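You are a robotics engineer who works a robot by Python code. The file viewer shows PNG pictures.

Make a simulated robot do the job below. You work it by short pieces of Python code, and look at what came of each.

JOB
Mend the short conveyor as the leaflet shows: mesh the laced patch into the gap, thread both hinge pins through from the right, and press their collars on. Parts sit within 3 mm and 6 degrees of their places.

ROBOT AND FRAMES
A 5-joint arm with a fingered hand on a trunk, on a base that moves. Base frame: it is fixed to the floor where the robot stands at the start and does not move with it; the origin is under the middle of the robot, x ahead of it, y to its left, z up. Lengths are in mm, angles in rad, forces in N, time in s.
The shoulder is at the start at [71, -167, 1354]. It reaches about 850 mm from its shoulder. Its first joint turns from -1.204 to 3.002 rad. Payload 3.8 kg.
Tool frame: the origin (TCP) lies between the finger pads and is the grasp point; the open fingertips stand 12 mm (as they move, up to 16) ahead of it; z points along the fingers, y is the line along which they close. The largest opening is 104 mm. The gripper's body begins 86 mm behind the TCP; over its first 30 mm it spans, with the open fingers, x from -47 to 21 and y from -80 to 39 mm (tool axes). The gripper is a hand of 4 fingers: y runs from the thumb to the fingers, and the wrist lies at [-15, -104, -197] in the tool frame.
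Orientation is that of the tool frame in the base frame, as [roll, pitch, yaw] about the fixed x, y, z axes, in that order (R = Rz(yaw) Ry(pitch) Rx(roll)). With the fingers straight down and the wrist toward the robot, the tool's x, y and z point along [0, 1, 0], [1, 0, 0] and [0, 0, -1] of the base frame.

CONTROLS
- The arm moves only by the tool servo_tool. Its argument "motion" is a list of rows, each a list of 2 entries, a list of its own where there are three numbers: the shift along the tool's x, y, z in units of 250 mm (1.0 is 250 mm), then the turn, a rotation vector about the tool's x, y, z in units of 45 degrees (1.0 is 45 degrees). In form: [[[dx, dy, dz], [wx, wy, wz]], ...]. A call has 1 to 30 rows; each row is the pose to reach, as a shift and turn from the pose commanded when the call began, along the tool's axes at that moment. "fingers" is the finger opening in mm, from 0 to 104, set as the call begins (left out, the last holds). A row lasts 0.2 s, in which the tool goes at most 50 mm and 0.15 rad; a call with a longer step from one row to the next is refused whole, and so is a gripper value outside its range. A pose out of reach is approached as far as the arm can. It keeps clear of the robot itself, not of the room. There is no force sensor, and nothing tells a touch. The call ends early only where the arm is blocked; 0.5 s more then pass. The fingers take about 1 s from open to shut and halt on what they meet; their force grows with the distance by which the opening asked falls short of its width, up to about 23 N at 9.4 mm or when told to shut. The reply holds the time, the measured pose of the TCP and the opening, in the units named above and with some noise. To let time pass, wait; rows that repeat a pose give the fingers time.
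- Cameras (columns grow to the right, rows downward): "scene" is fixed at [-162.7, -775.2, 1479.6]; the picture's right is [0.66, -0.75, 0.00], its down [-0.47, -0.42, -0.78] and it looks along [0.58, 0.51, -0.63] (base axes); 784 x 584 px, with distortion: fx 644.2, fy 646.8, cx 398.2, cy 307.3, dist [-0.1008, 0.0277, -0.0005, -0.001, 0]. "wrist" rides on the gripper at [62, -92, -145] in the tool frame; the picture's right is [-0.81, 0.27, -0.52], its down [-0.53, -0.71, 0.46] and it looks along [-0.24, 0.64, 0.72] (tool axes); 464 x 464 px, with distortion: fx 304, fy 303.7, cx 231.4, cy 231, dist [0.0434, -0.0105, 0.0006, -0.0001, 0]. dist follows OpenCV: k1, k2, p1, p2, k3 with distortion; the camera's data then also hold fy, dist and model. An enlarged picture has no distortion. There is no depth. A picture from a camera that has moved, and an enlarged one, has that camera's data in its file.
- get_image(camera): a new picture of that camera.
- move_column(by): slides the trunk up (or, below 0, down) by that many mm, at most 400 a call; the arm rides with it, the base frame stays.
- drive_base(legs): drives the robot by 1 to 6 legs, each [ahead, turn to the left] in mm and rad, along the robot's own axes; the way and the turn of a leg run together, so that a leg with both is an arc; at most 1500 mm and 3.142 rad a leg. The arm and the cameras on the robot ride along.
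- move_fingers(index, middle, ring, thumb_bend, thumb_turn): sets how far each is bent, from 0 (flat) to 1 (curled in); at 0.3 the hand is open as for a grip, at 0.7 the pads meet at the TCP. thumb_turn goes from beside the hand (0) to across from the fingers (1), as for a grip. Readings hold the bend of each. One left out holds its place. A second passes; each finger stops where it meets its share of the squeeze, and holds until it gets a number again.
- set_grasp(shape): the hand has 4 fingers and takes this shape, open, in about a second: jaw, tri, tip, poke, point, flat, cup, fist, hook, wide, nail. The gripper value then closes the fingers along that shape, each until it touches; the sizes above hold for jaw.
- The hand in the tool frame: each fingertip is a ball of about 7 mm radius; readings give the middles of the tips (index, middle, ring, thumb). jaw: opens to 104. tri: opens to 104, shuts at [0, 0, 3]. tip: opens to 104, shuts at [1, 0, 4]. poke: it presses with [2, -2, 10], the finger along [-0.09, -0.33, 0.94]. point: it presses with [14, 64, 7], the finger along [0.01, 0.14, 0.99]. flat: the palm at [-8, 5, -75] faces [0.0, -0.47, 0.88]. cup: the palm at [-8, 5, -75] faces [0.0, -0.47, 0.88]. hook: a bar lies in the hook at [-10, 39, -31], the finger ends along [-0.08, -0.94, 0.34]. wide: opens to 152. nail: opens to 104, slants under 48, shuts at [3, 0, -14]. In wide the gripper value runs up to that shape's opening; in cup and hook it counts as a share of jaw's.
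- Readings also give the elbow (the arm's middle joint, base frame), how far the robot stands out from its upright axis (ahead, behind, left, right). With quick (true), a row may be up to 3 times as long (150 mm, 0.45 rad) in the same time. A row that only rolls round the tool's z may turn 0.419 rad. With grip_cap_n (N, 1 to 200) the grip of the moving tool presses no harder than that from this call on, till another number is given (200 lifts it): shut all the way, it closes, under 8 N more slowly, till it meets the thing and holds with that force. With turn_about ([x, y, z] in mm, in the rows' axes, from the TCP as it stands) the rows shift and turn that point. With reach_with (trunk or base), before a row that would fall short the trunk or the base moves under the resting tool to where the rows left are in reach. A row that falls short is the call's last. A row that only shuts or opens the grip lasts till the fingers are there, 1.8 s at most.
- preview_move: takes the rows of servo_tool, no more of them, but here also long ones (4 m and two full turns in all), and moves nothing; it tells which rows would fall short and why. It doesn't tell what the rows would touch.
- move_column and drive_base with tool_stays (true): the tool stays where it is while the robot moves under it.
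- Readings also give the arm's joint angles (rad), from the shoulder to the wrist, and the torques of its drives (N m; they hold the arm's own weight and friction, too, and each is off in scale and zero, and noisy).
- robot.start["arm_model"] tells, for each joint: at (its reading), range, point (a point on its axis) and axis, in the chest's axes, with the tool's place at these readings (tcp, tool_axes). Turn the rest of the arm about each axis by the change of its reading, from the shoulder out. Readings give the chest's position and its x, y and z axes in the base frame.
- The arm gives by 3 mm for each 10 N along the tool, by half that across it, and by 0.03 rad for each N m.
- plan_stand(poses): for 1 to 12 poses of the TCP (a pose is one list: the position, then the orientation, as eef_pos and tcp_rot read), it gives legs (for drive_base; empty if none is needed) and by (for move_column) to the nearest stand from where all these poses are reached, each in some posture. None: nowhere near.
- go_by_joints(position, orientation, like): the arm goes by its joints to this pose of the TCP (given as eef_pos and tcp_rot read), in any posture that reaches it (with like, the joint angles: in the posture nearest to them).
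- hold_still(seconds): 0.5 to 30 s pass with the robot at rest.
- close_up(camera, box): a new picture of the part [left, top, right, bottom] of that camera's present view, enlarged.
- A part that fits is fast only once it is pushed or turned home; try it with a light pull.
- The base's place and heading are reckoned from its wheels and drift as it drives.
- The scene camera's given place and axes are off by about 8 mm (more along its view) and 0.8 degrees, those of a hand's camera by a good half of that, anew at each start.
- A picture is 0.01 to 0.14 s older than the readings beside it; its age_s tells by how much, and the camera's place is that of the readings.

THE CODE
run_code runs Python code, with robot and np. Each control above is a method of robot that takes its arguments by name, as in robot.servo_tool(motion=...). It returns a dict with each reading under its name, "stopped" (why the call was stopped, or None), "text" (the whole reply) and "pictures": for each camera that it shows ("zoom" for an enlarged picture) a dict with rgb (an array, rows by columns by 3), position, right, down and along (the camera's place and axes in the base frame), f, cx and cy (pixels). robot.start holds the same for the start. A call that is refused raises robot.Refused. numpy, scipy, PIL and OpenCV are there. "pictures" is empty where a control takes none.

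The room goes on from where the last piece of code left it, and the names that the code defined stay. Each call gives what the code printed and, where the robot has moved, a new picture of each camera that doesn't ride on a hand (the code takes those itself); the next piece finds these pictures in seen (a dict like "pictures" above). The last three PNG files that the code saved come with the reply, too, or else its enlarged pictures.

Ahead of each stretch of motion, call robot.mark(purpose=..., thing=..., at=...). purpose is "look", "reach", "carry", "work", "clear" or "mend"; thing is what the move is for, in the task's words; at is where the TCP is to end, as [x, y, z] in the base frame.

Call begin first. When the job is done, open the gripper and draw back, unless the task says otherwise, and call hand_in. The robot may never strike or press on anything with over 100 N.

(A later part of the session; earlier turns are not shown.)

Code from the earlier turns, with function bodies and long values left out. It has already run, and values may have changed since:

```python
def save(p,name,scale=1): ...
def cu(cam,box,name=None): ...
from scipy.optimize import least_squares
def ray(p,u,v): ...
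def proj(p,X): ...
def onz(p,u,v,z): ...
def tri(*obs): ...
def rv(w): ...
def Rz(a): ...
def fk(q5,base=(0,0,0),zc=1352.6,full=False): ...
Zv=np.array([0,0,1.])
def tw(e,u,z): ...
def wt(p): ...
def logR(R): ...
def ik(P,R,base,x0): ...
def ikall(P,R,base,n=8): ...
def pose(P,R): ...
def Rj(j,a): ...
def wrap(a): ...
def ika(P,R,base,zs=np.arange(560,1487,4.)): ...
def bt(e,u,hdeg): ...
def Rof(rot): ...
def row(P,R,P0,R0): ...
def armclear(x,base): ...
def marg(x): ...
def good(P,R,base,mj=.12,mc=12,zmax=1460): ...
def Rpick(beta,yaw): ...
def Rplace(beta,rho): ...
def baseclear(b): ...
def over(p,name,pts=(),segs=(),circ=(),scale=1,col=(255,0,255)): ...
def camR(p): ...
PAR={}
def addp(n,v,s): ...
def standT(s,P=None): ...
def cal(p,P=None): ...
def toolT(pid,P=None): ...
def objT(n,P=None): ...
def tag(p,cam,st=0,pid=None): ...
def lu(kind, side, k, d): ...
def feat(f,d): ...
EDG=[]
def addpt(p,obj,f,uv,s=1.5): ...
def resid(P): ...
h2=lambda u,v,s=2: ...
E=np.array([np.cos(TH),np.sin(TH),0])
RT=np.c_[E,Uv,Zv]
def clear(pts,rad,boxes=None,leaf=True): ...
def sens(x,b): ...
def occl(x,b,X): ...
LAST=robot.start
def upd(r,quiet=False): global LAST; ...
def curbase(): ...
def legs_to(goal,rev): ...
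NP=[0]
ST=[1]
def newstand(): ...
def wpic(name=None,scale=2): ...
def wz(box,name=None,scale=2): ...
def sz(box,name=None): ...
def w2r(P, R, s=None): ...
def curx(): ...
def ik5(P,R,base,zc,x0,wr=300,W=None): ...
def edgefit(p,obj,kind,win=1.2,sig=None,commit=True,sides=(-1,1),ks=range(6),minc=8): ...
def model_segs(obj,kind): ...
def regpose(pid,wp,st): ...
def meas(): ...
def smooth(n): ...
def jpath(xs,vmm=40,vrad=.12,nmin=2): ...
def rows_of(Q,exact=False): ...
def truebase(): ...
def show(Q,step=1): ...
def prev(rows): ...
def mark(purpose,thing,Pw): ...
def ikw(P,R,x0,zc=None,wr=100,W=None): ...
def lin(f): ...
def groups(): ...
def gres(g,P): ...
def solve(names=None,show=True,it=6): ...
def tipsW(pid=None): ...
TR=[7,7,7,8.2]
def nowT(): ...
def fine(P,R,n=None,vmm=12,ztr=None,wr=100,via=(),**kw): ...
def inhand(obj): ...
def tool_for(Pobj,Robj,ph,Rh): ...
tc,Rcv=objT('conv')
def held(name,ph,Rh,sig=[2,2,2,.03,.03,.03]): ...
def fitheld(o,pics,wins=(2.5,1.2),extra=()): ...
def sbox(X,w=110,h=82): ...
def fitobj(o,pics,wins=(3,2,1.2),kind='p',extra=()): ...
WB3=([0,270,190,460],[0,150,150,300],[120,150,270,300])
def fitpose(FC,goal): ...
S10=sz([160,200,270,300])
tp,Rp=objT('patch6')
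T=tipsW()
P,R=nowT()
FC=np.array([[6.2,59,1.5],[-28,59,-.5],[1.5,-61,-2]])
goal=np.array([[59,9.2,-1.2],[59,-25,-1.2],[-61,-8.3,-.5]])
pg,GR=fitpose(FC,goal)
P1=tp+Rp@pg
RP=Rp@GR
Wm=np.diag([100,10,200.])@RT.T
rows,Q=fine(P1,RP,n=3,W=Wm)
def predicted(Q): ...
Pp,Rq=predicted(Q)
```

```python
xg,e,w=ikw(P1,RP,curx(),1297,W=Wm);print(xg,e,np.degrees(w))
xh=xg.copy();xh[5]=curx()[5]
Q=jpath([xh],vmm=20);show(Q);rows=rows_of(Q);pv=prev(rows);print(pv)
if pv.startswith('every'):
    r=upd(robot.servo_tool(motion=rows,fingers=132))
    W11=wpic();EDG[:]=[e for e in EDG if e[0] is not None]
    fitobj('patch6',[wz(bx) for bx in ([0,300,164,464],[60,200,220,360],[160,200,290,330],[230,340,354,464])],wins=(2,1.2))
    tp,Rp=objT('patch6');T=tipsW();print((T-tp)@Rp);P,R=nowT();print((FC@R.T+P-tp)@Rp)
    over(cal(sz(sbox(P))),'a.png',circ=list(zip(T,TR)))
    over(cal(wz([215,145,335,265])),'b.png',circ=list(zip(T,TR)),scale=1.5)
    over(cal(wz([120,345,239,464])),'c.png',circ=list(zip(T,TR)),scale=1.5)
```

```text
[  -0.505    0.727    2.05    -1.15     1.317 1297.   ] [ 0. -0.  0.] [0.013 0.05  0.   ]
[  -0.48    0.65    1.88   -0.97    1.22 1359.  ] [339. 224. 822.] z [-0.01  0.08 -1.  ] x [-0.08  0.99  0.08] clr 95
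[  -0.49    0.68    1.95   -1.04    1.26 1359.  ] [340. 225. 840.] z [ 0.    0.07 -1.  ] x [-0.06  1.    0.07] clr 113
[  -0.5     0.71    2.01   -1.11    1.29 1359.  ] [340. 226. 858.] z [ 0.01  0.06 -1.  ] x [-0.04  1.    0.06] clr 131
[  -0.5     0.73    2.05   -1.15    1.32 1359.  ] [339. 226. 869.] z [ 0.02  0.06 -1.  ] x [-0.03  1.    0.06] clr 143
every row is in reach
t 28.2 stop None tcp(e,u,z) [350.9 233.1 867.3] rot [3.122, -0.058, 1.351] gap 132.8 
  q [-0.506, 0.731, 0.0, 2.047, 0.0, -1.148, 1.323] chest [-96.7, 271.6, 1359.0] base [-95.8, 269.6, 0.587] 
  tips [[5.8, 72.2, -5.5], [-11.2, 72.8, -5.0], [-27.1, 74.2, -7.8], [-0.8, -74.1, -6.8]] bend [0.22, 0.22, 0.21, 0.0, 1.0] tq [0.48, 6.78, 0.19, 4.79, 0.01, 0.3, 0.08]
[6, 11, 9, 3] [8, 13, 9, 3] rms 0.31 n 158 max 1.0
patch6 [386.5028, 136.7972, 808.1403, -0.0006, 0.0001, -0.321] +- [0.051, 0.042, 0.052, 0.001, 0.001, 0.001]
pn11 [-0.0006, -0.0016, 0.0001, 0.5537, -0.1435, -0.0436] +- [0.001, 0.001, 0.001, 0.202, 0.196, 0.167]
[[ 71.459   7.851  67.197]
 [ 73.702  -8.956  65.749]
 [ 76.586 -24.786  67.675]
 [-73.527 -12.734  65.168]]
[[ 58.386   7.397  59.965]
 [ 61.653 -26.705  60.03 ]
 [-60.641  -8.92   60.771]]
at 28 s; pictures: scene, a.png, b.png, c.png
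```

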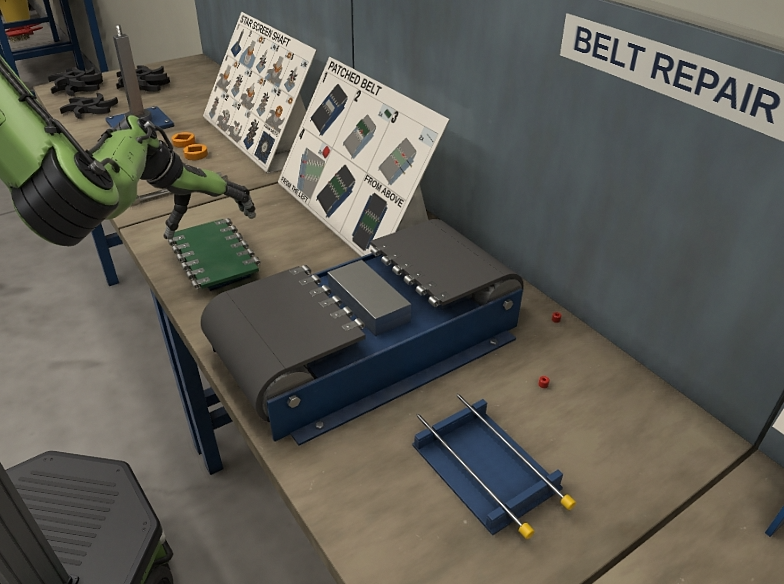

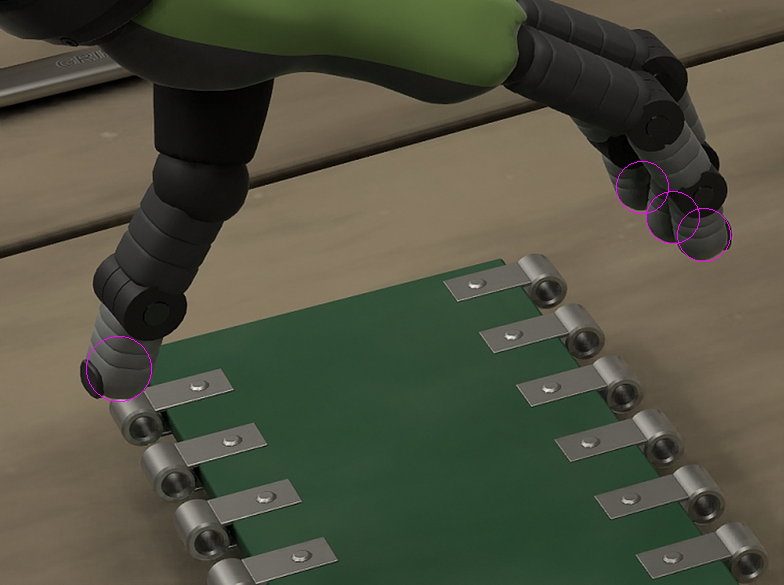

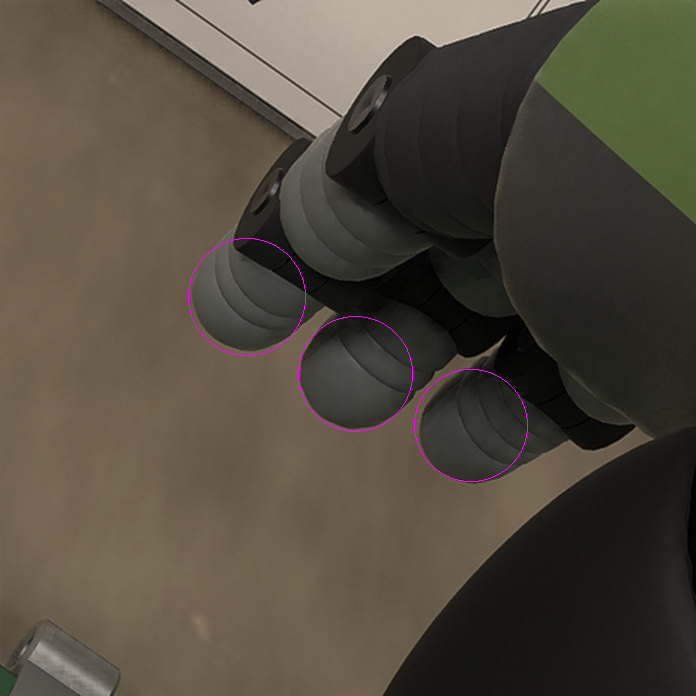

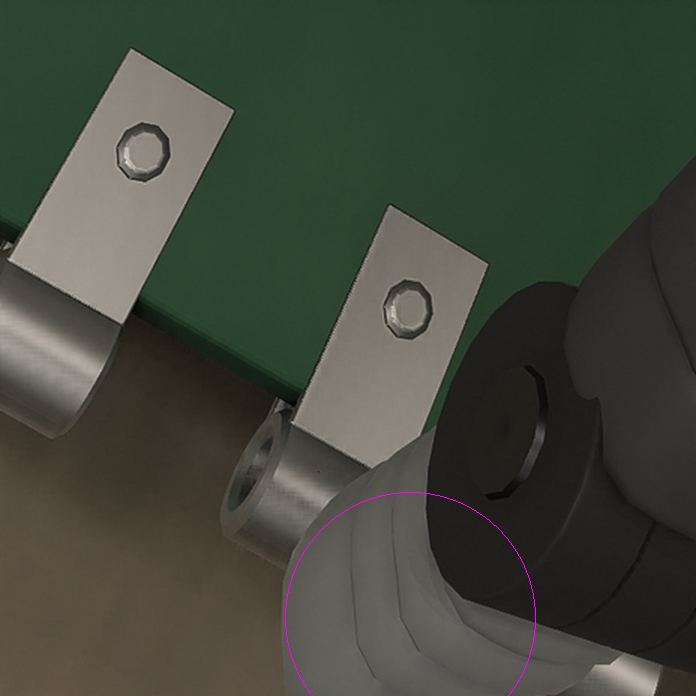

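```python
FC=np.array([[6.2,59,2.3],[-28,59,-.3],[0,-61,.5]])
r=upd(robot.move_column(by=-54),True)
def locate(obj,boxes=WB3,kind='b',wins=(2,1.2),name=None):
    w=wpic(name);pics=[wz(bx) for bx in boxes];k='pn%d'%NP[0]
    for win in wins:
        EDG[:]=[e for e in EDG if not any(e[0] is p for p in pics)]
        n=[len(edgefit(p,obj,kind,win=win)) for p in pics]
        if sum(n): solve([k],show=[k] if win==wins[-1] else False)
    print('edges',n);return w
locate('patch6',kind='p')
P,R=nowT();cn=(FC@R.T+P-tp)@Rp;print(cn)
d=np.array([-(cn[:2,0].mean()+cn[2,0]+1.2)/2,-(cn[:,1]-[9.0,-25.0,-7.8]).mean(),-1.-cn[:,2].mean()]);print(d)
rows,Q=fine(P+Rp@d,R,n=3,W=Wm)
r=upd(robot.servo_tool(motion=rows))
locate('patch6',kind='p',name='c.png')
P,R=nowT();cn=(FC@R.T+P-tp)@Rp;print(cn);T=tipsW();print((T-tp)@Rp)
over(cal(sz([160,205,270,287])),'a.png',circ=list(zip(T,TR)),segs=model_segs('patch6','p'))
```

```text
rms 0.38 n 34 max 0.8
pn12 [0.0003, 0.0003, 0.0004, 0.4862, -0.1049, -0.4869] +- [0.001, 0.001, 0.001, 0.184, 0.181, 0.203]
edges [3, 5, 9]
[[ 58.244   7.197   6.03 ]
 [ 61.486 -26.941   6.706]
 [-60.62  -10.459   4.909]]
[-0.223  2.134 -6.882]
fine n 3 end err [ 0. -0.  0.] [0.   0.46 0.  ] x [  -0.493    0.712    2.031   -1.144    1.301 1302.5  ]
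t 30.5 stop None tcp(e,u,z) [350.5 235.1 808.9] rot [3.128, -0.057, 1.353] gap 132.8 
  q [-0.492, 0.71, 0.0, 2.03, 0.0, -1.141, 1.3] chest [-97.4, 271.8, 1302.4] base [-95.8, 269.6, 0.587] 
  tips [[5.8, 72.2, -5.5], [-11.2, 72.8, -5.0], [-27.1, 74.2, -7.8], [-0.8, -74.1, -6.8]] bend [0.22, 0.22, 0.21, 0.0, 1.0] tq [1.14, 6.26, 0.13, 4.93, 0.0, 0.31, 0.0]
rms 0.29 n 36 max 0.5
pn13 [-0.0001, -0.0019, 0.0006, 0.7163, 0.0184, 0.102] +- [0.001, 0.001, 0.001, 0.18, 0.177, 0.204]
edges [3, 5, 10]
[[ 58.056   9.692  -1.451]
 [ 61.361 -24.44   -0.789]
 [-60.782  -8.173  -1.831]]
[[ 71.156  10.121   6.514]
 [ 73.414  -6.684   5.063]
 [ 76.328 -22.51    6.981]
 [-73.812 -10.656   5.212]]
at 30 s; pictures: scene, c.png, a.png
```

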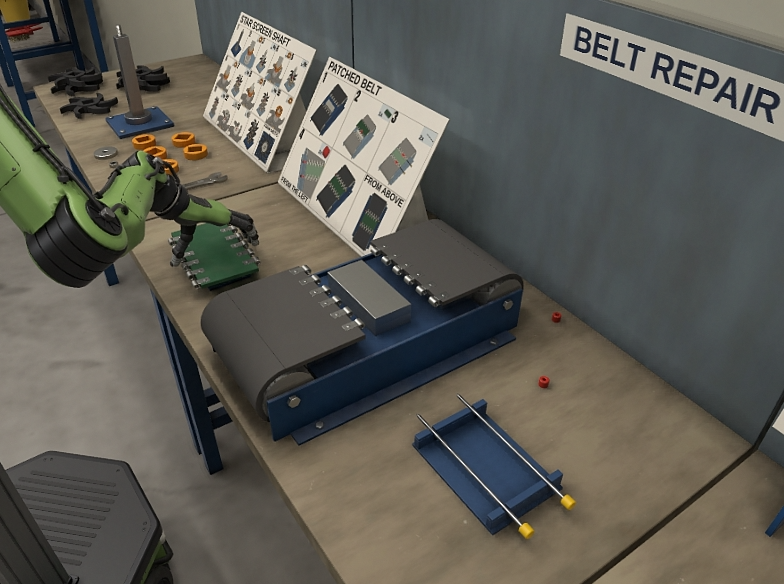

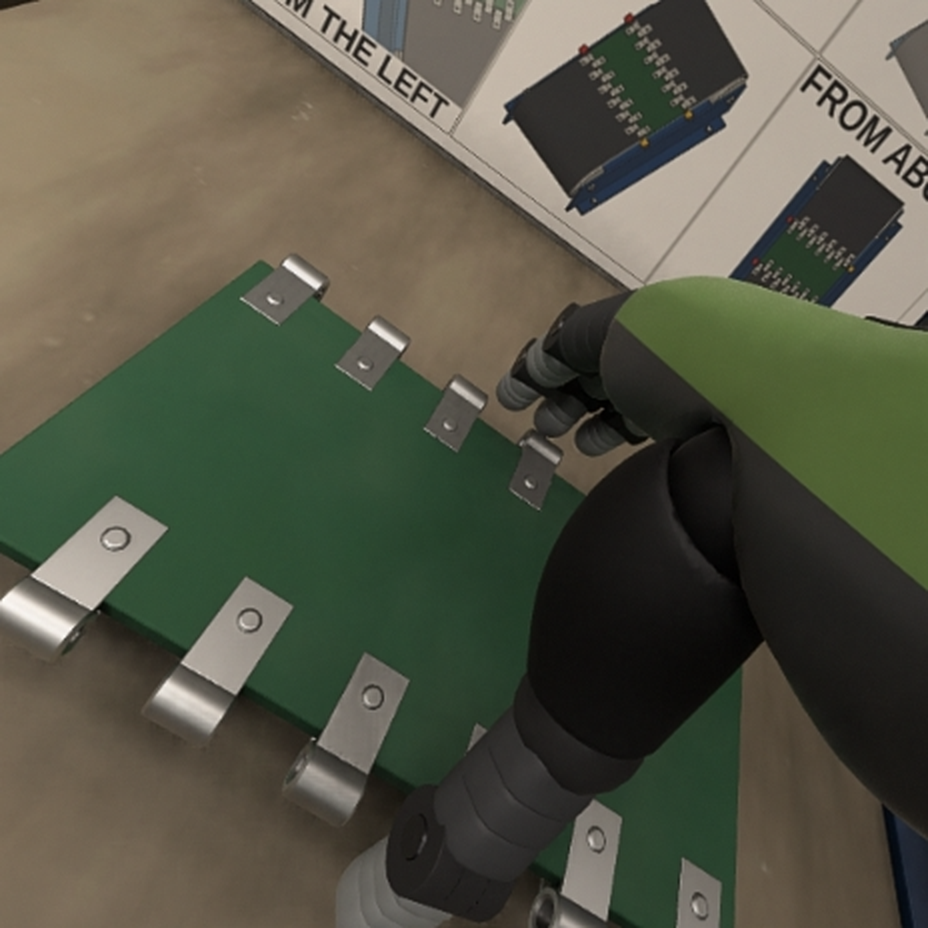

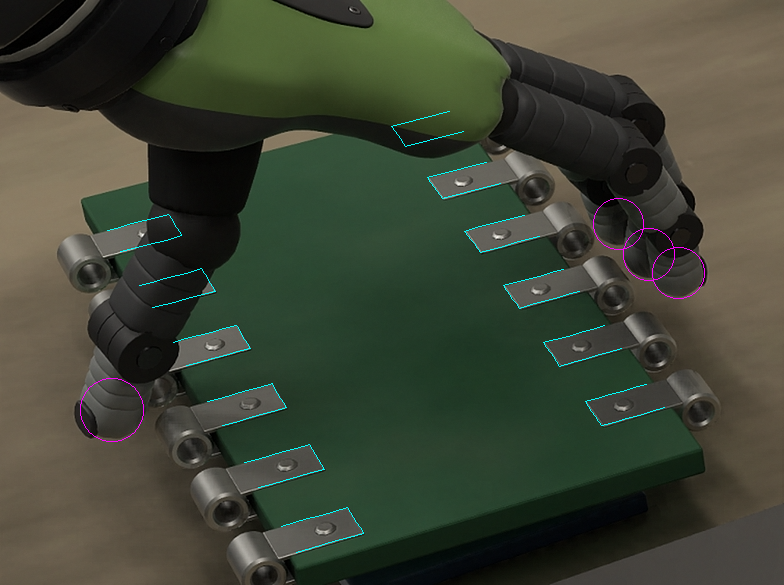

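```python
Z0=[[[0,0,0],[0,0,0]]]
r=upd(robot.servo_tool(motion=Z0,fingers=80))
W14=wpic()
addp('patch7',PAR['patch6'],[5,5,2,.03,.03,.05])
S14=sz([160,200,270,300])
fitobj('patch7',[S14],wins=(4,3,2))
fitobj('patch7',[S14]+[wz(bx) for bx in WB3],wins=(2,1.2))
tp,Rp=objT('patch7');T=tipsW();print((T-tp)@Rp,PAR['patch7']-PAR['patch6'])
over(cal(S14),'a.png',circ=list(zip(T,TR)))
over(cal(wz([200,160,320,280])),'b.png',circ=list(zip(T,TR)),scale=1.5)
over(cal(wz([120,345,239,464])),'c.png',circ=list(zip(T,TR)),scale=1.5)
```

```text
t 32.0 stop None tcp(e,u,z) [350.7 235.3 808.2] rot [3.125, -0.06, 1.356] gap 102.7 
  q [-0.494, 0.716, 0.0, 2.035, 0.0, -1.143, 1.302] chest [-98.3, 272.3, 1302.8] base [-95.8, 269.6, 0.587] 
  tips [[6.3, 58.3, 3.6], [-12.2, 68.7, -1.3], [-27.1, 54.6, 1.6], [0.4, -61.0, 0.8]] bend [0.32, 0.25, 0.33, 0.34, 0.97] tq [0.86, 5.93, 0.2, 3.69, 0.01, 0.1, 0.0]
[7] [19] [24] rms 0.43 n 48 max 0.9
patch7 [384.2984, 136.9379, 808.4709, -0.0005, 0.001, -0.3174] +- [0.884, 1.449, 1.057, 0.001, 0.002, 0.001]
pn14 [0.0, 0.0, 0.0, 0.0, 0.0, 0.0] +- [0.002, 0.002, 0.002, 0.3, 0.3, 0.3]
[24, 3, 5, 10] [24, 3, 5, 10] rms 0.35 n 84 max 0.8
patch7 [384.6177, 137.4863, 808.0648, -0.0003, 0.0009, -0.3173] +- [0.178, 0.287, 0.21, 0.001, 0.001, 0.001]
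pn14 [-0.0002, -0.001, -0.0001, 0.1325, 0.0522, 0.2258] +- [0.001, 0.001, 0.001, 0.216, 0.251, 0.229]
[[ 59.2     9.847  -0.968]
 [ 71.279  -7.83    3.035]
 [ 58.708 -23.813  -0.93 ]
 [-59.003  -7.557  -0.396]] [-1.885  0.689 -0.076  0.     0.001  0.004]
at 32 s; pictures: scene, a.png, b.png, c.png
```

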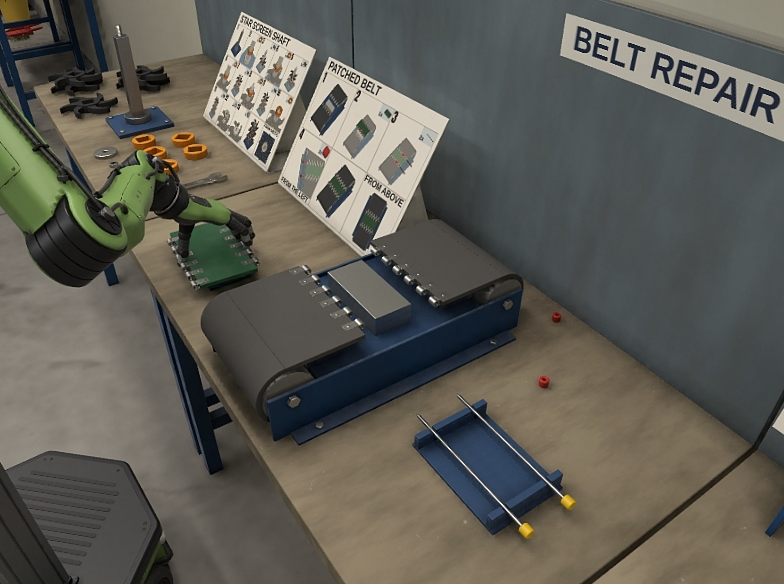

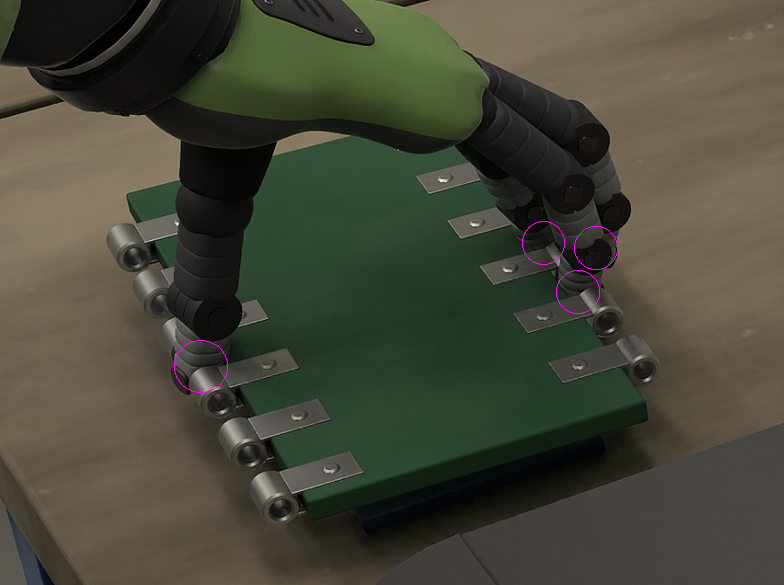

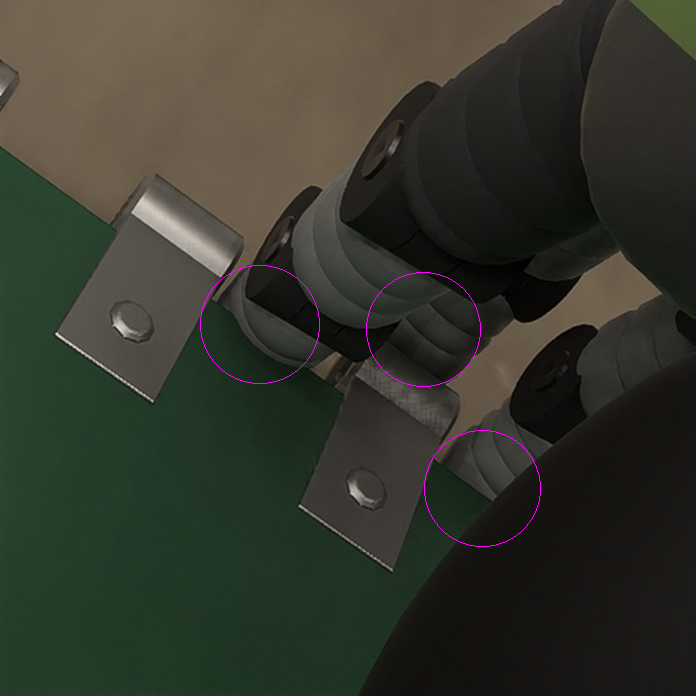

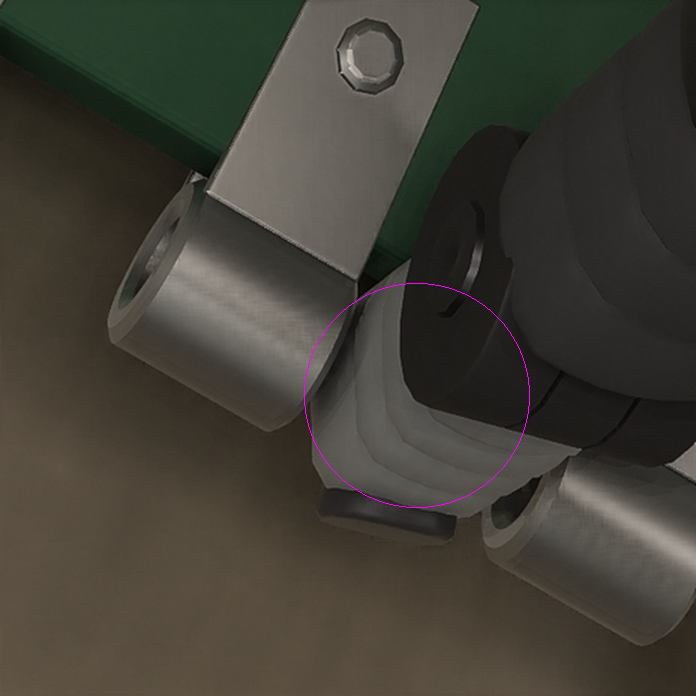

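```python
ph,Rh=inhand('patch7')
Pt,Rt=tool_for(tc+[0,0,14],Rcv,ph,Rh)
mark('carry','laced patch',Pt)
r=upd(robot.move_column(by=10))
W15=wpic()
o=held('h15',ph,Rh,[3,3,3,.05,.05,.05])
S15=sz(sbox(objT(o)[0],125,94));zs=[wz(bx) for bx in WB3]
fitobj(o,[S15]+zs,wins=(3,2,1.2))
tp,Rp=objT(o);T=tipsW();print(ph,(T-tp)@Rp,np.degrees(wt(logR(Rp@objT('patch7')[1].T))),wt(tp))
over(cal(S15),'a.png',circ=list(zip(T,TR)),segs=model_segs(o,'p'))
```

```text
t 32.8 stop None tcp(e,u,z) [351.1 233.4 816.8] rot [3.124, -0.054, 1.352] gap 103.0 
  q [-0.497, 0.721, 0.0, 2.042, 0.0, -1.155, 1.309] chest [-97.5, 271.6, 1308.9] base [-95.7, 269.6, 0.587] 
  tips [[6.3, 58.3, 3.6], [-11.1, 67.9, -0.8], [-28.6, 56.1, 1.2], [0.4, -60.8, 0.4]] bend [0.31, 0.25, 0.33, 0.35, 0.97] tq [1.07, 7.27, 0.19, 6.17, 0.02, 0.31, 0.1]
[22, 3, 5, 8] [24, 3, 5, 10] [24, 3, 5, 10] rms 0.36 n 84 max 0.9
h15 [2.2824, -0.7756, 2.1968, -0.0014, 0.0162, -0.0025] +- [0.049, 0.143, 0.181, 0.002, 0.002, 0.001]
pn15 [-0.0004, -0.0001, -0.0006, 0.1729, -0.043, 0.048] +- [0.001, 0.001, 0.001, 0.217, 0.252, 0.229]
[ 2.26  -1.547  1.452] [[ 58.453   9.546  -0.395]
 [ 69.591  -7.056   3.429]
 [ 59.499 -25.477   0.55 ]
 [-59.601  -7.526   0.862]] [ 0.635 -0.166 -0.027] [338.598 226.987 816.483]
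at 33 s; pictures: scene, a.png
```

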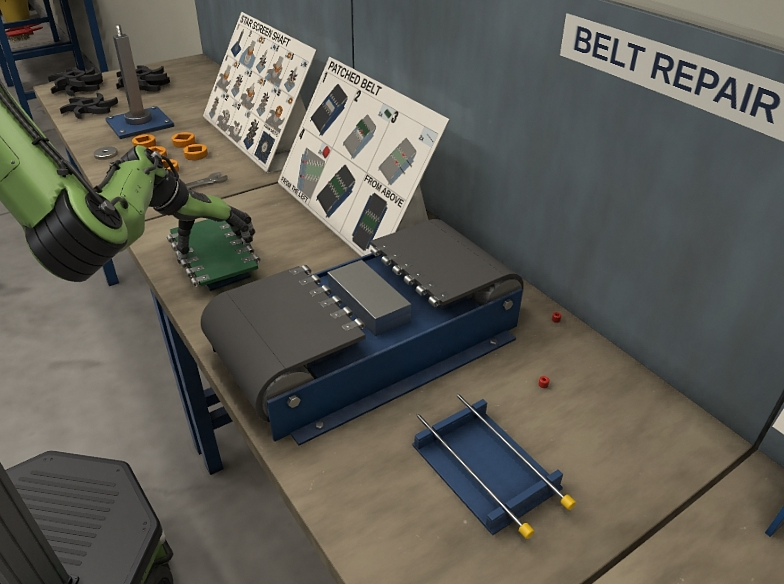

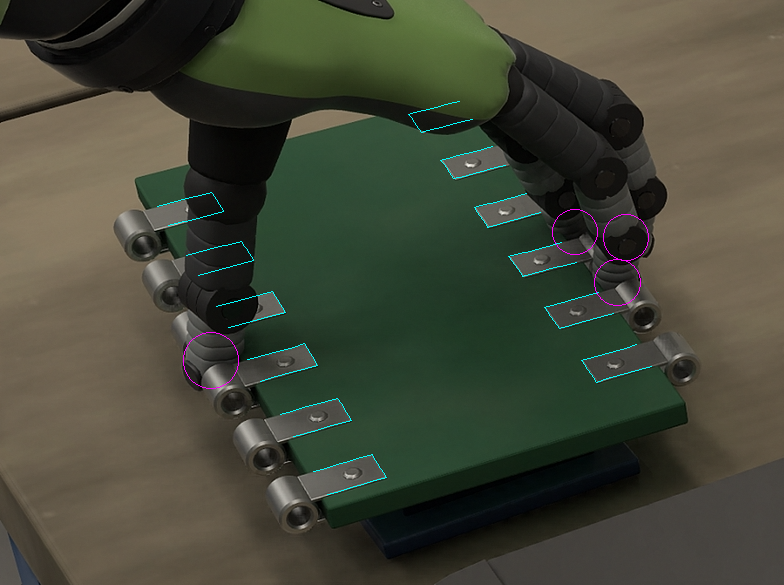

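```python
ph,Rh=inhand(o)
tc,Rcv=objT('conv')
def ikz(P,R,x0):   # exact pose, trunk free
    Pr,Rr=w2r(P,R);x,e=ik(Pr,Rr,curbase(),x0);return x,e
Pt,Rt=tool_for(tc+[0,0,32],Rcv,ph,Rh)
x2,e=ikz(Pt,Rt,np.array([-.82,1.15,.92,.2,1.8,1430.]));print(x2,e)
by=x2[5]-curx()[5];print(by)
def patchpts(x,ph,Rh):
    p,r=fk(x[:5],truebase(),x[5]);c=p+r@ph;Rr=r@Rh
    return np.array([c+Rr@[a,b,-6] for a in(-66,66) for b in(-100,100)]),Rr
x1=curx();x1[5]=x2[5];p1,r1=fk(x1[:5],truebase(),x1[5]);print(wt(p1))
xs=[x1]
for s in np.linspace(0,1,7)[1:]:
    P=p1+(Pt-p1)*s+Zv*28*np.sin(np.pi*s)**.7 if s<1 else Pt
    R=rv(logR(Rt@r1.T)*s)@r1
    x,e,w=ikw(P,R,xs[-1],x2[5],wr=60);xs.append(x);pp,Rr=patchpts(x,ph,Rh)
    print(x.round(2),wt(e).round(1),np.degrees(wt(logR(Rr@Rcv.T))).round(1),pp[:,2].min().round(),clear(pp,0).min().round(),round(armclear(x,truebase())))
```

```text
[  -0.85     1.17     0.951    0.18     1.78  1435.551] 1.1873009880682909e-11
126.65094142654038
[339.431 226.069 943.785]
[  -0.73    1.04    2.03   -0.98    1.67 1435.55] [-0.2 -0.1 -0.1] [ 1.2 -2.1 -2.9] 945.0 89.0 184
[  -1.03    1.45    1.95   -0.83    2.14 1435.55] [ 0.2  0.6 -0.7] [-2.   0.8 -3.9] 949.0 64.0 151
[  -1.14    1.54    1.86   -0.87    2.25 1435.55] [ 0.9  2.3 -3.9] [-9.  -1.8 -7.8] 930.0 68.0 126
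[  -1.15    1.49    1.71   -0.78    2.2  1435.55] [ 2.2  2.8 -6.8] [-12.9  -2.6  -9.4] 913.0 64.0 107
[  -1.11    1.41    1.2     0.09    2.11 1435.55] [ 3.2 -0.2 -4.5] [ 0.6 10.   0.5] 918.0 25.0 90
[  -0.85    1.17    0.95    0.18    1.78 1435.55] [-0.  0.  0.] [-0. -0. -0.] 914.0 21.0 79
at 33 s; pictures: none, as the robot has not moved
```

```python
def evalp(xs):
    for x in xs:
        pp,Rr=patchpts(x,ph,Rh);g=np.array([pp[0]+(pp[1]-pp[0])*a+(pp[2]-pp[0])*b for a in np.linspace(0,1,9) for b in np.linspace(0,1,5)])
        print(x.round(2),wt(pp.mean(0)).round(),np.degrees(wt(logR(Rr@Rcv.T))).round(1),clear(g,0).min().round(),round(armclear(x,truebase())))
evalp([x1+(x2-x1)*s for s in np.linspace(0,1,9)])
from scipy.optimize import minimize
def bez(m,s): return (1-s)**3*x1+3*s*(1-s)**2*np.r_[m[:5],x1[5]]+3*s*s*(1-s)*np.r_[m[5:],x1[5]]+s**3*x2
def cost(m):
    c=0;prevp=None
    for s in np.linspace(0,1,13):
        x=bez(m,s);pp,Rr=patchpts(x,ph,Rh);g=np.array([pp[0]+(pp[1]-pp[0])*a+(pp[2]-pp[0])*b for a in np.linspace(0,1,7) for b in np.linspace(0,1,3)])
        w=logR(Rr@Rcv.T);c+=(np.degrees(w[:2])**2).sum()*.3+np.degrees(w[2])**2*.05+max(0,min(40,21+150*(1-s))-clear(g,0).min())**2+1e4*max(0,.15-marg(x))**2
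        if prevp is not None: c+=np.sum((pp.mean(0)-prevp)**2)*.02
        prevp=pp.mean(0)
    return c
m=minimize(cost,np.r_[(2*x1+x2)[:5]/3,(x1+2*x2)[:5]/3],method='BFGS',options=dict(maxiter=40)).x
print();evalp([bez(m,s) for s in np.linspace(0,1,11)])
```

```text
[  -0.5     0.72    2.04   -1.16    1.31 1435.55] [339. 229. 936.] [ 0.7 -0.2 -3.7] 131.0 217
[  -0.54    0.78    1.91   -0.99    1.37 1435.55] [359. 194. 908.] [ 0.4 -0.8 -3.7] 91.0 179
[  -0.59    0.83    1.77   -0.82    1.43 1435.55] [378. 155. 887.] [ 0.2 -1.2 -3.5] 51.0 134
[  -0.63    0.89    1.63   -0.65    1.49 1435.55] [396. 111. 872.] [ 0.1 -1.5 -3.2] 7.0 90
[  -0.67    0.95    1.5    -0.49    1.54 1435.55] [412.  65. 864.] [-0.  -1.7 -2.8] -31.0 49
[  -0.72    1.      1.36   -0.32    1.6  1435.55] [427.  18. 864.] [-0.1 -1.6 -2.2] -31.0 30
[  -0.76    1.06    1.22   -0.15    1.66 1435.55] [442. -29. 873.] [-0.1 -1.3 -1.5] -22.0 38
[  -0.81    1.11    1.09    0.01    1.72 1435.55] [455. -73. 890.] [-0.1 -0.7 -0.8] -4.0 55
[  -0.85    1.17    0.95    0.18    1.78 1435.55] [ 468. -114.  914.] [ 0. -0.  0.] 21.0 79

[  -0.5     0.72    2.04   -1.16    1.31 1435.55] [339. 229. 936.] [ 0.7 -0.2 -3.7] 131.0 217
[  -0.74    1.13    2.04   -1.      1.75 1435.55] [380. 172. 968.] [ 1.  -4.3 -3.5] 102.0 198
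[  -0.89    1.43    1.96   -0.8     2.03 1435.55] [416. 167. 983.] [ 2.2 -3.7  1.3] 105.0 205
[  -0.96    1.64    1.81   -0.57    2.18 1435.55] [459. 173. 994.] [ 2.7 -2.   6.8] 115.0 206
[  -0.97    1.75    1.62   -0.33    2.23 1435.55] [ 512.  174. 1014.] [ 2.6 -1.6 11.7] 97.0 166
[  -0.95    1.79    1.41   -0.11    2.2  1435.55] [ 566.  159. 1044.] [ 2.1 -2.9 15.5] 58.0 131
[  -0.9     1.76    1.21    0.09    2.12 1435.55] [ 609.  122. 1075.] [ 1.5 -5.4 17.6] 32.0 109
[  -0.85    1.67    1.04    0.23    2.01 1435.55] [ 629.   63. 1087.] [ 0.9 -7.7 17.5] 36.0 100
[  -0.81    1.54    0.93    0.31    1.9  1435.55] [ 616.   -5. 1064.] [ 0.5 -8.3 14.7] 44.0 104
[  -0.81    1.37    0.89    0.3     1.81 1435.55] [ 565.  -68. 1002.] [ 0.2 -6.   9.1] 70.0 121
[  -0.85    1.17    0.95    0.18    1.78 1435.55] [ 468. -114.  914.] [ 0. -0.  0.] 21.0 79
at 33 s; pictures: none, as the robot has not moved
```

```python
def lifted(s):
    xq=x1+(x2-x1)*s;p0,r0=fk(xq[:5],truebase(),xq[5]);zt=p1[2]+(Pt[2]-p1[2])*s**3+14*np.sin(np.pi*s)
    def f(q):
        p,r=fk(q,truebase(),xq[5]);return np.r_[(p-p0)[:2]*.15,p[2]-zt,logR(r@r0.T)*np.array([60,60,20]),(q-xq[:5])*25]
    return np.r_[least_squares(f,xq[:5]).x,xq[5]]
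CP=[lifted(s) for s in np.linspace(0,1,9)];evalp(CP)
```

```text
[  -0.5     0.72    2.04   -1.16    1.31 1435.55] [339. 229. 936.] [ 0.7 -0.2 -3.7] 131.0 217
[  -0.56    0.85    2.01   -1.05    1.41 1435.55] [362. 205. 940.] [ 0.3 -2.8 -2.1] 114.0 206
[  -0.63    0.99    1.94   -0.93    1.51 1435.55] [390. 178. 944.] [-0.3 -4.7  0. ] 90.0 188
[  -0.7     1.12    1.83   -0.77    1.63 1435.55] [422. 146. 945.] [-0.9 -5.8  2.3] 64.0 167
[  -0.77    1.24    1.66   -0.55    1.72 1435.55] [460. 105. 944.] [-1.3 -5.8  4.4] 47.0 141
[  -0.82    1.3     1.43   -0.28    1.78 1435.55] [490.  47. 940.] [-1.2 -4.2  6.1] 44.0 112
[  -0.86    1.29    1.22   -0.05    1.8  1435.55] [496. -17. 934.] [-0.9 -2.1  5.5] 38.0 100
[  -0.87    1.24    1.07    0.09    1.8  1435.55] [485. -72. 925.] [-0.6 -0.6  3.1] 31.0 91
[  -0.85    1.17    0.95    0.18    1.78 1435.55] [ 468. -114.  914.] [ 0. -0.  0.] 21.0 79
at 33 s; pictures: none, as the robot has not moved
```

```python
r=upd(robot.move_column(by=float(by)),True)
W16=wpic();o=held('h16',ph,Rh,[3,3,3,.05,.05,.05]);zs=[wz(bx) for bx in WB3]
fitobj(o,zs,wins=(2,1.2));ok=len([e for e in EDG if e[1]==o])>=10 and np.abs(PAR['h16'][3:]).max()<.04
print(ok,curx())
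if ok:
    zc=curx()[5];Q=jpath([np.r_[x[:5],zc] for x in CP[1:]],vmm=28,vrad=.08);rows=rows_of(Q);pv=prev(rows);print(len(rows),pv)
    if pv.startswith('every'):
        r=upd(robot.servo_tool(motion=rows))
        W17=wpic('b.png');S17=sz([285,225,455,352],'a.png')
```

```text
[0, 0, 4] [2, 0, 7] rms 0.2 n 18 max 0.3
h16 [1.0313, -2.0127, 3.8452, 0.0138, -0.1145, -0.0196] +- [0.14, 0.435, 0.999, 0.023, 0.009, 0.002]
pn16 [-0.0, 0.0, -0.0, -0.0, 0.0, 0.0] +- [0.001, 0.001, 0.001, 0.3, 0.3, 0.3]
False [  -0.49     0.712    2.033   -1.148    1.3   1437.7  ]
at 35 s; pictures: scene, 201_zoom.png, 202_zoom.png, 203_zoom.png
```

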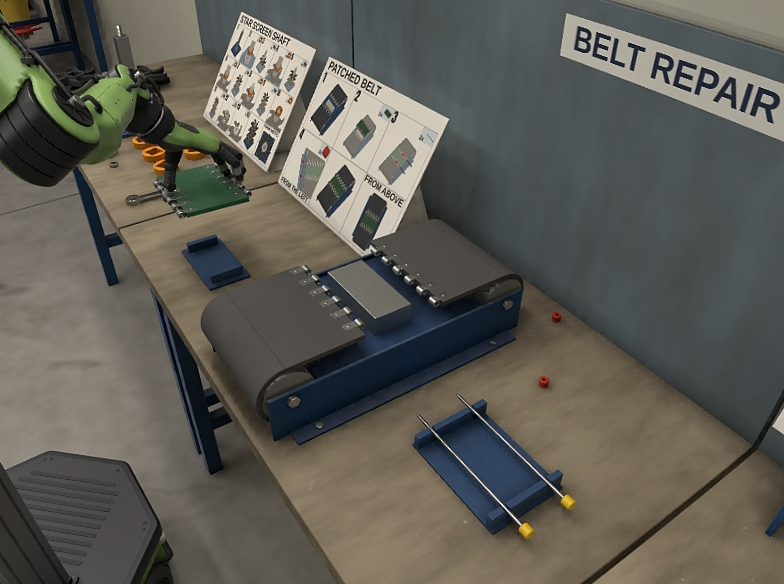

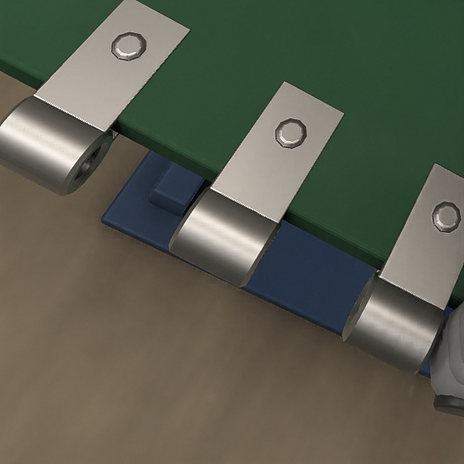

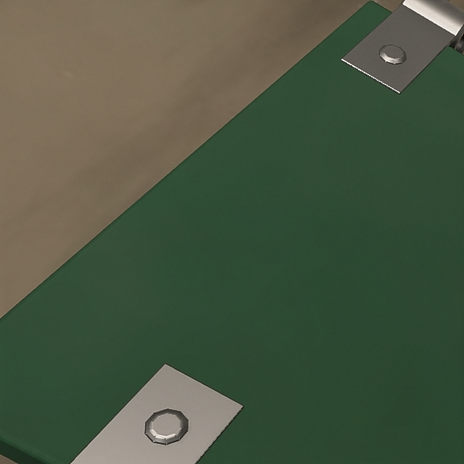

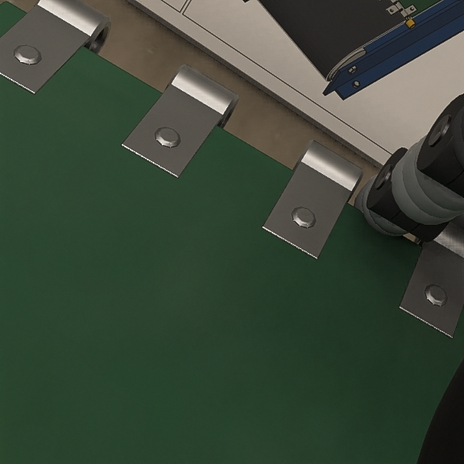

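```python
fitobj(o,zs,wins=(4,3,2,1.2));print(PAR['h16'])
W17=wpic();o17=held('h17',ph,Rh,[3,3,3,.05,.1,.05]);PAR['h17']=PAR['h16'].copy();zs=[wz(bx) for bx in WB3]
S17=sz(sbox(objT(o17)[0],125,94))
fitobj(o17,zs+[S17],wins=(4,3,2,1.2))
upd(LAST)
tp,Rp=objT(o17);T=tipsW();print((T-tp)@Rp,np.degrees(wt(logR(Rp@Rcv.T))),wt(tp))
over(cal(S17),'a.png',circ=list(zip(T,TR)),segs=model_segs(o17,'p'))
over(cal(wz([200,160,320,280])),'b.png',circ=list(zip(T,TR)),scale=1.5)
```

```text
[5, 5, 8] [5, 5, 8] [5, 5, 8] [5, 5, 8] rms 0.17 n 36 max 0.4
h16 [1.035, -1.9879, 3.7797, 0.0164, -0.1153, -0.0195] +- [0.058, 0.161, 0.318, 0.005, 0.003, 0.001]
pn16 [-0.0, 0.0, -0.0, -0.0, -0.0, 0.0] +- [0.001, 0.001, 0.001, 0.3, 0.3, 0.3]
[ 1.035 -1.988  3.78   0.016 -0.115 -0.02 ]
[3, 5, 8, 2] [5, 5, 8, 2] [5, 5, 8, 17] [5, 5, 8, 29] rms 0.47 n 94 max 1.1
h17 [1.0383, -1.999, 3.6824, 0.018, -0.1159, -0.0198] +- [0.046, 0.129, 0.175, 0.001, 0.001, 0.001]
pn17 [0.0003, 0.0018, 0.0003, -0.2675, 0.0585, -0.2406] +- [0.001, 0.001, 0.001, 0.219, 0.258, 0.22]
t 34.9 stop None tcp(e,u,z) [350.8 235.  943.2] rot [3.129, -0.056, 1.351] gap 100.9 
  q [-0.49, 0.712, 0.0, 2.033, 0.0, -1.148, 1.3] chest [-96.9, 271.6, 1437.7] base [-95.8, 269.6, 0.587] 
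  tips [[6.4, 57.1, 2.6], [-11.0, 67.0, 0.1], [-26.9, 54.7, 0.0], [-1.8, -61.3, 0.3]] bend [0.3, 0.26, 0.33, 0.35, 0.98] tq [0.98, 7.3, 0.17, 6.4, 0.01, 0.28, 0.13]
[[ 58.496   9.338   3.696]
 [ 69.632  -7.485   3.741]
 [ 58.566 -24.04    0.981]
 [-58.971  -7.573   1.101]] [-5.913  0.69  -2.505] [338.265 228.618 940.134]
at 35 s; pictures: a.png, b.png
```

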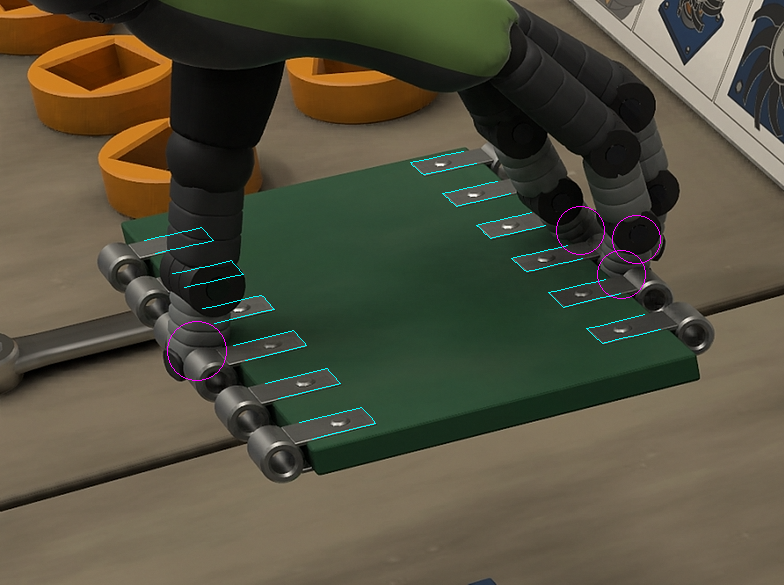

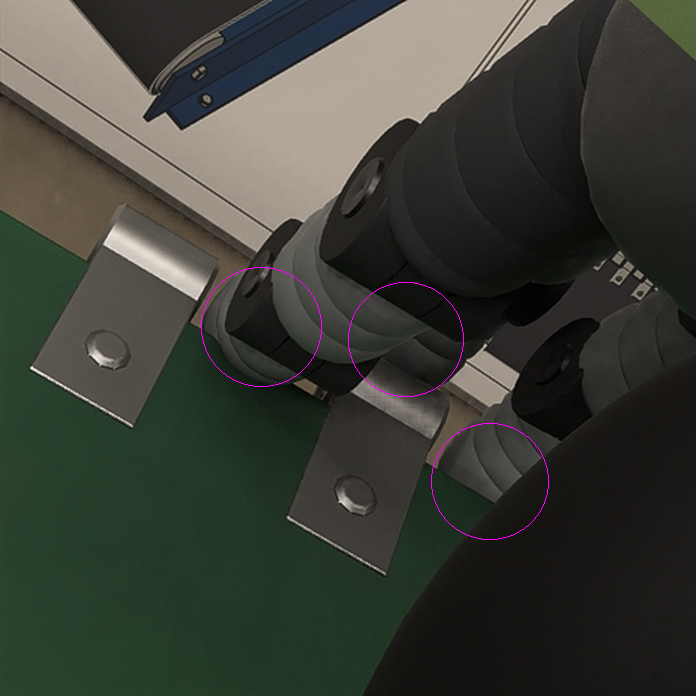

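```python
ph,Rh=inhand(o17)
x1=curx();p1,r1=fk(x1[:5],truebase(),x1[5])
Pt,Rt=tool_for(tc+[0,0,13],Rcv,ph,Rh);x2,e=ikz(Pt,Rt,x2);print(x2,e)
Pt=Pt+[0,0,x1[5]-x2[5]];print('hover',x1[5]-x2[5]+13);x2[5]=x1[5]
CP=[lifted(s) for s in np.linspace(0,1,9)];evalp(CP)
_sm=smooth
def smooth(n,k=.6): s=np.linspace(0,1,n+1)[1:];return s*s*(3-2*s)*KS[0]+s*(1-KS[0])
KS=[1.0]
Q=jpath(CP[1:],vmm=20,vrad=.06);rows=rows_of(Q);pv=prev(rows[:30]);print(len(rows),pv)
```

```text
[  -0.79     1.133    0.841    0.34     1.809 1415.079] 1.6263635904582253e-13
hover 35.620735335518475
[  -0.49    0.71    2.03   -1.15    1.3  1437.7 ] [339. 229. 934.] [-5.8  0.5 -2.5] 136.0 218
[  -0.55    0.84    1.99   -1.03    1.4  1437.7 ] [365. 207. 939.] [-5.4 -2.5 -1.2] 121.0 208
[  -0.62    0.98    1.91   -0.88    1.52 1437.7 ] [396. 181. 942.] [-5.  -4.6  0.8] 96.0 190
[  -0.68    1.12    1.79   -0.69    1.64 1437.7 ] [431. 150. 944.] [-4.6 -5.8  3.3] 70.0 168
[  -0.74    1.23    1.59   -0.43    1.74 1437.7 ] [470. 106. 943.] [-4.  -5.5  5.9] 52.0 139
[  -0.79    1.27    1.35   -0.13    1.79 1437.7 ] [495.  45. 940.] [-2.9 -3.7  7.6] 46.0 111
[  -0.81    1.25    1.14    0.09    1.81 1437.7 ] [497. -18. 935.] [-2.  -1.8  6.6] 39.0 101
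[  -0.81    1.2     0.98    0.24    1.81 1437.7 ] [485. -72. 927.] [-1.1 -0.5  3.7] 32.0 93
[  -0.79    1.13    0.84    0.34    1.81 1437.7 ] [ 468. -114.  918.] [-0.  0. -0.] 25.0 82
27 every row is in reach
at 35 s; pictures: scene
```

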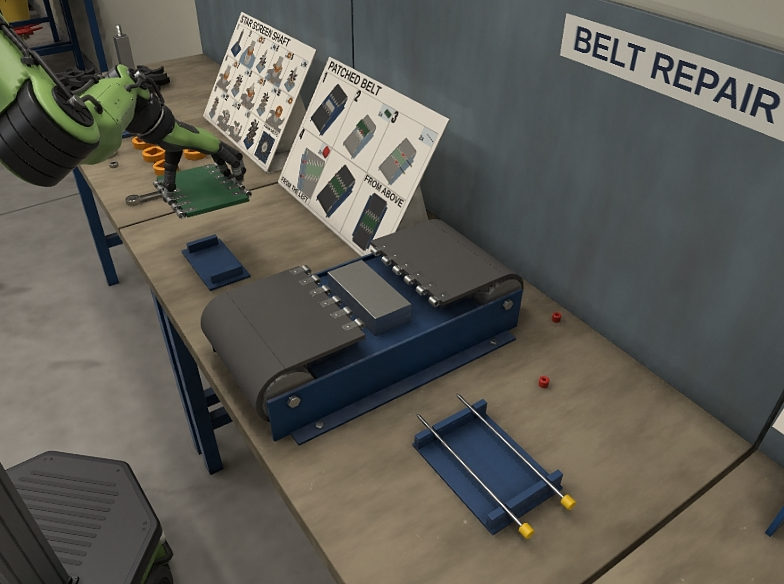

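```python
mark('carry','laced patch',Pt)
r=upd(robot.servo_tool(motion=rows))
W18=wpic('b.png');S18=sz([285,225,455,352],'a.png')
```

```text
t 40.4 stop None tcp(e,u,z) [ 482.8 -107.3  926.3] rot [3.113, -0.151, 1.401] gap 101.3 
  q [-0.791, 1.131, 0.0, 0.845, 0.0, 0.333, 1.801] chest [-97.0, 271.5, 1440.4] base [-95.8, 269.6, 0.587] 
  tips [[6.4, 57.1, 2.6], [-11.0, 67.0, 0.1], [-28.5, 53.5, 1.5], [0.0, -60.7, 1.0]] bend [0.3, 0.26, 0.34, 0.3, 0.97] tq [-0.92, 10.68, 0.13, -2.22, 0.01, 0.12, 0.06]
at 40 s; pictures: scene, b.png, a.png
```

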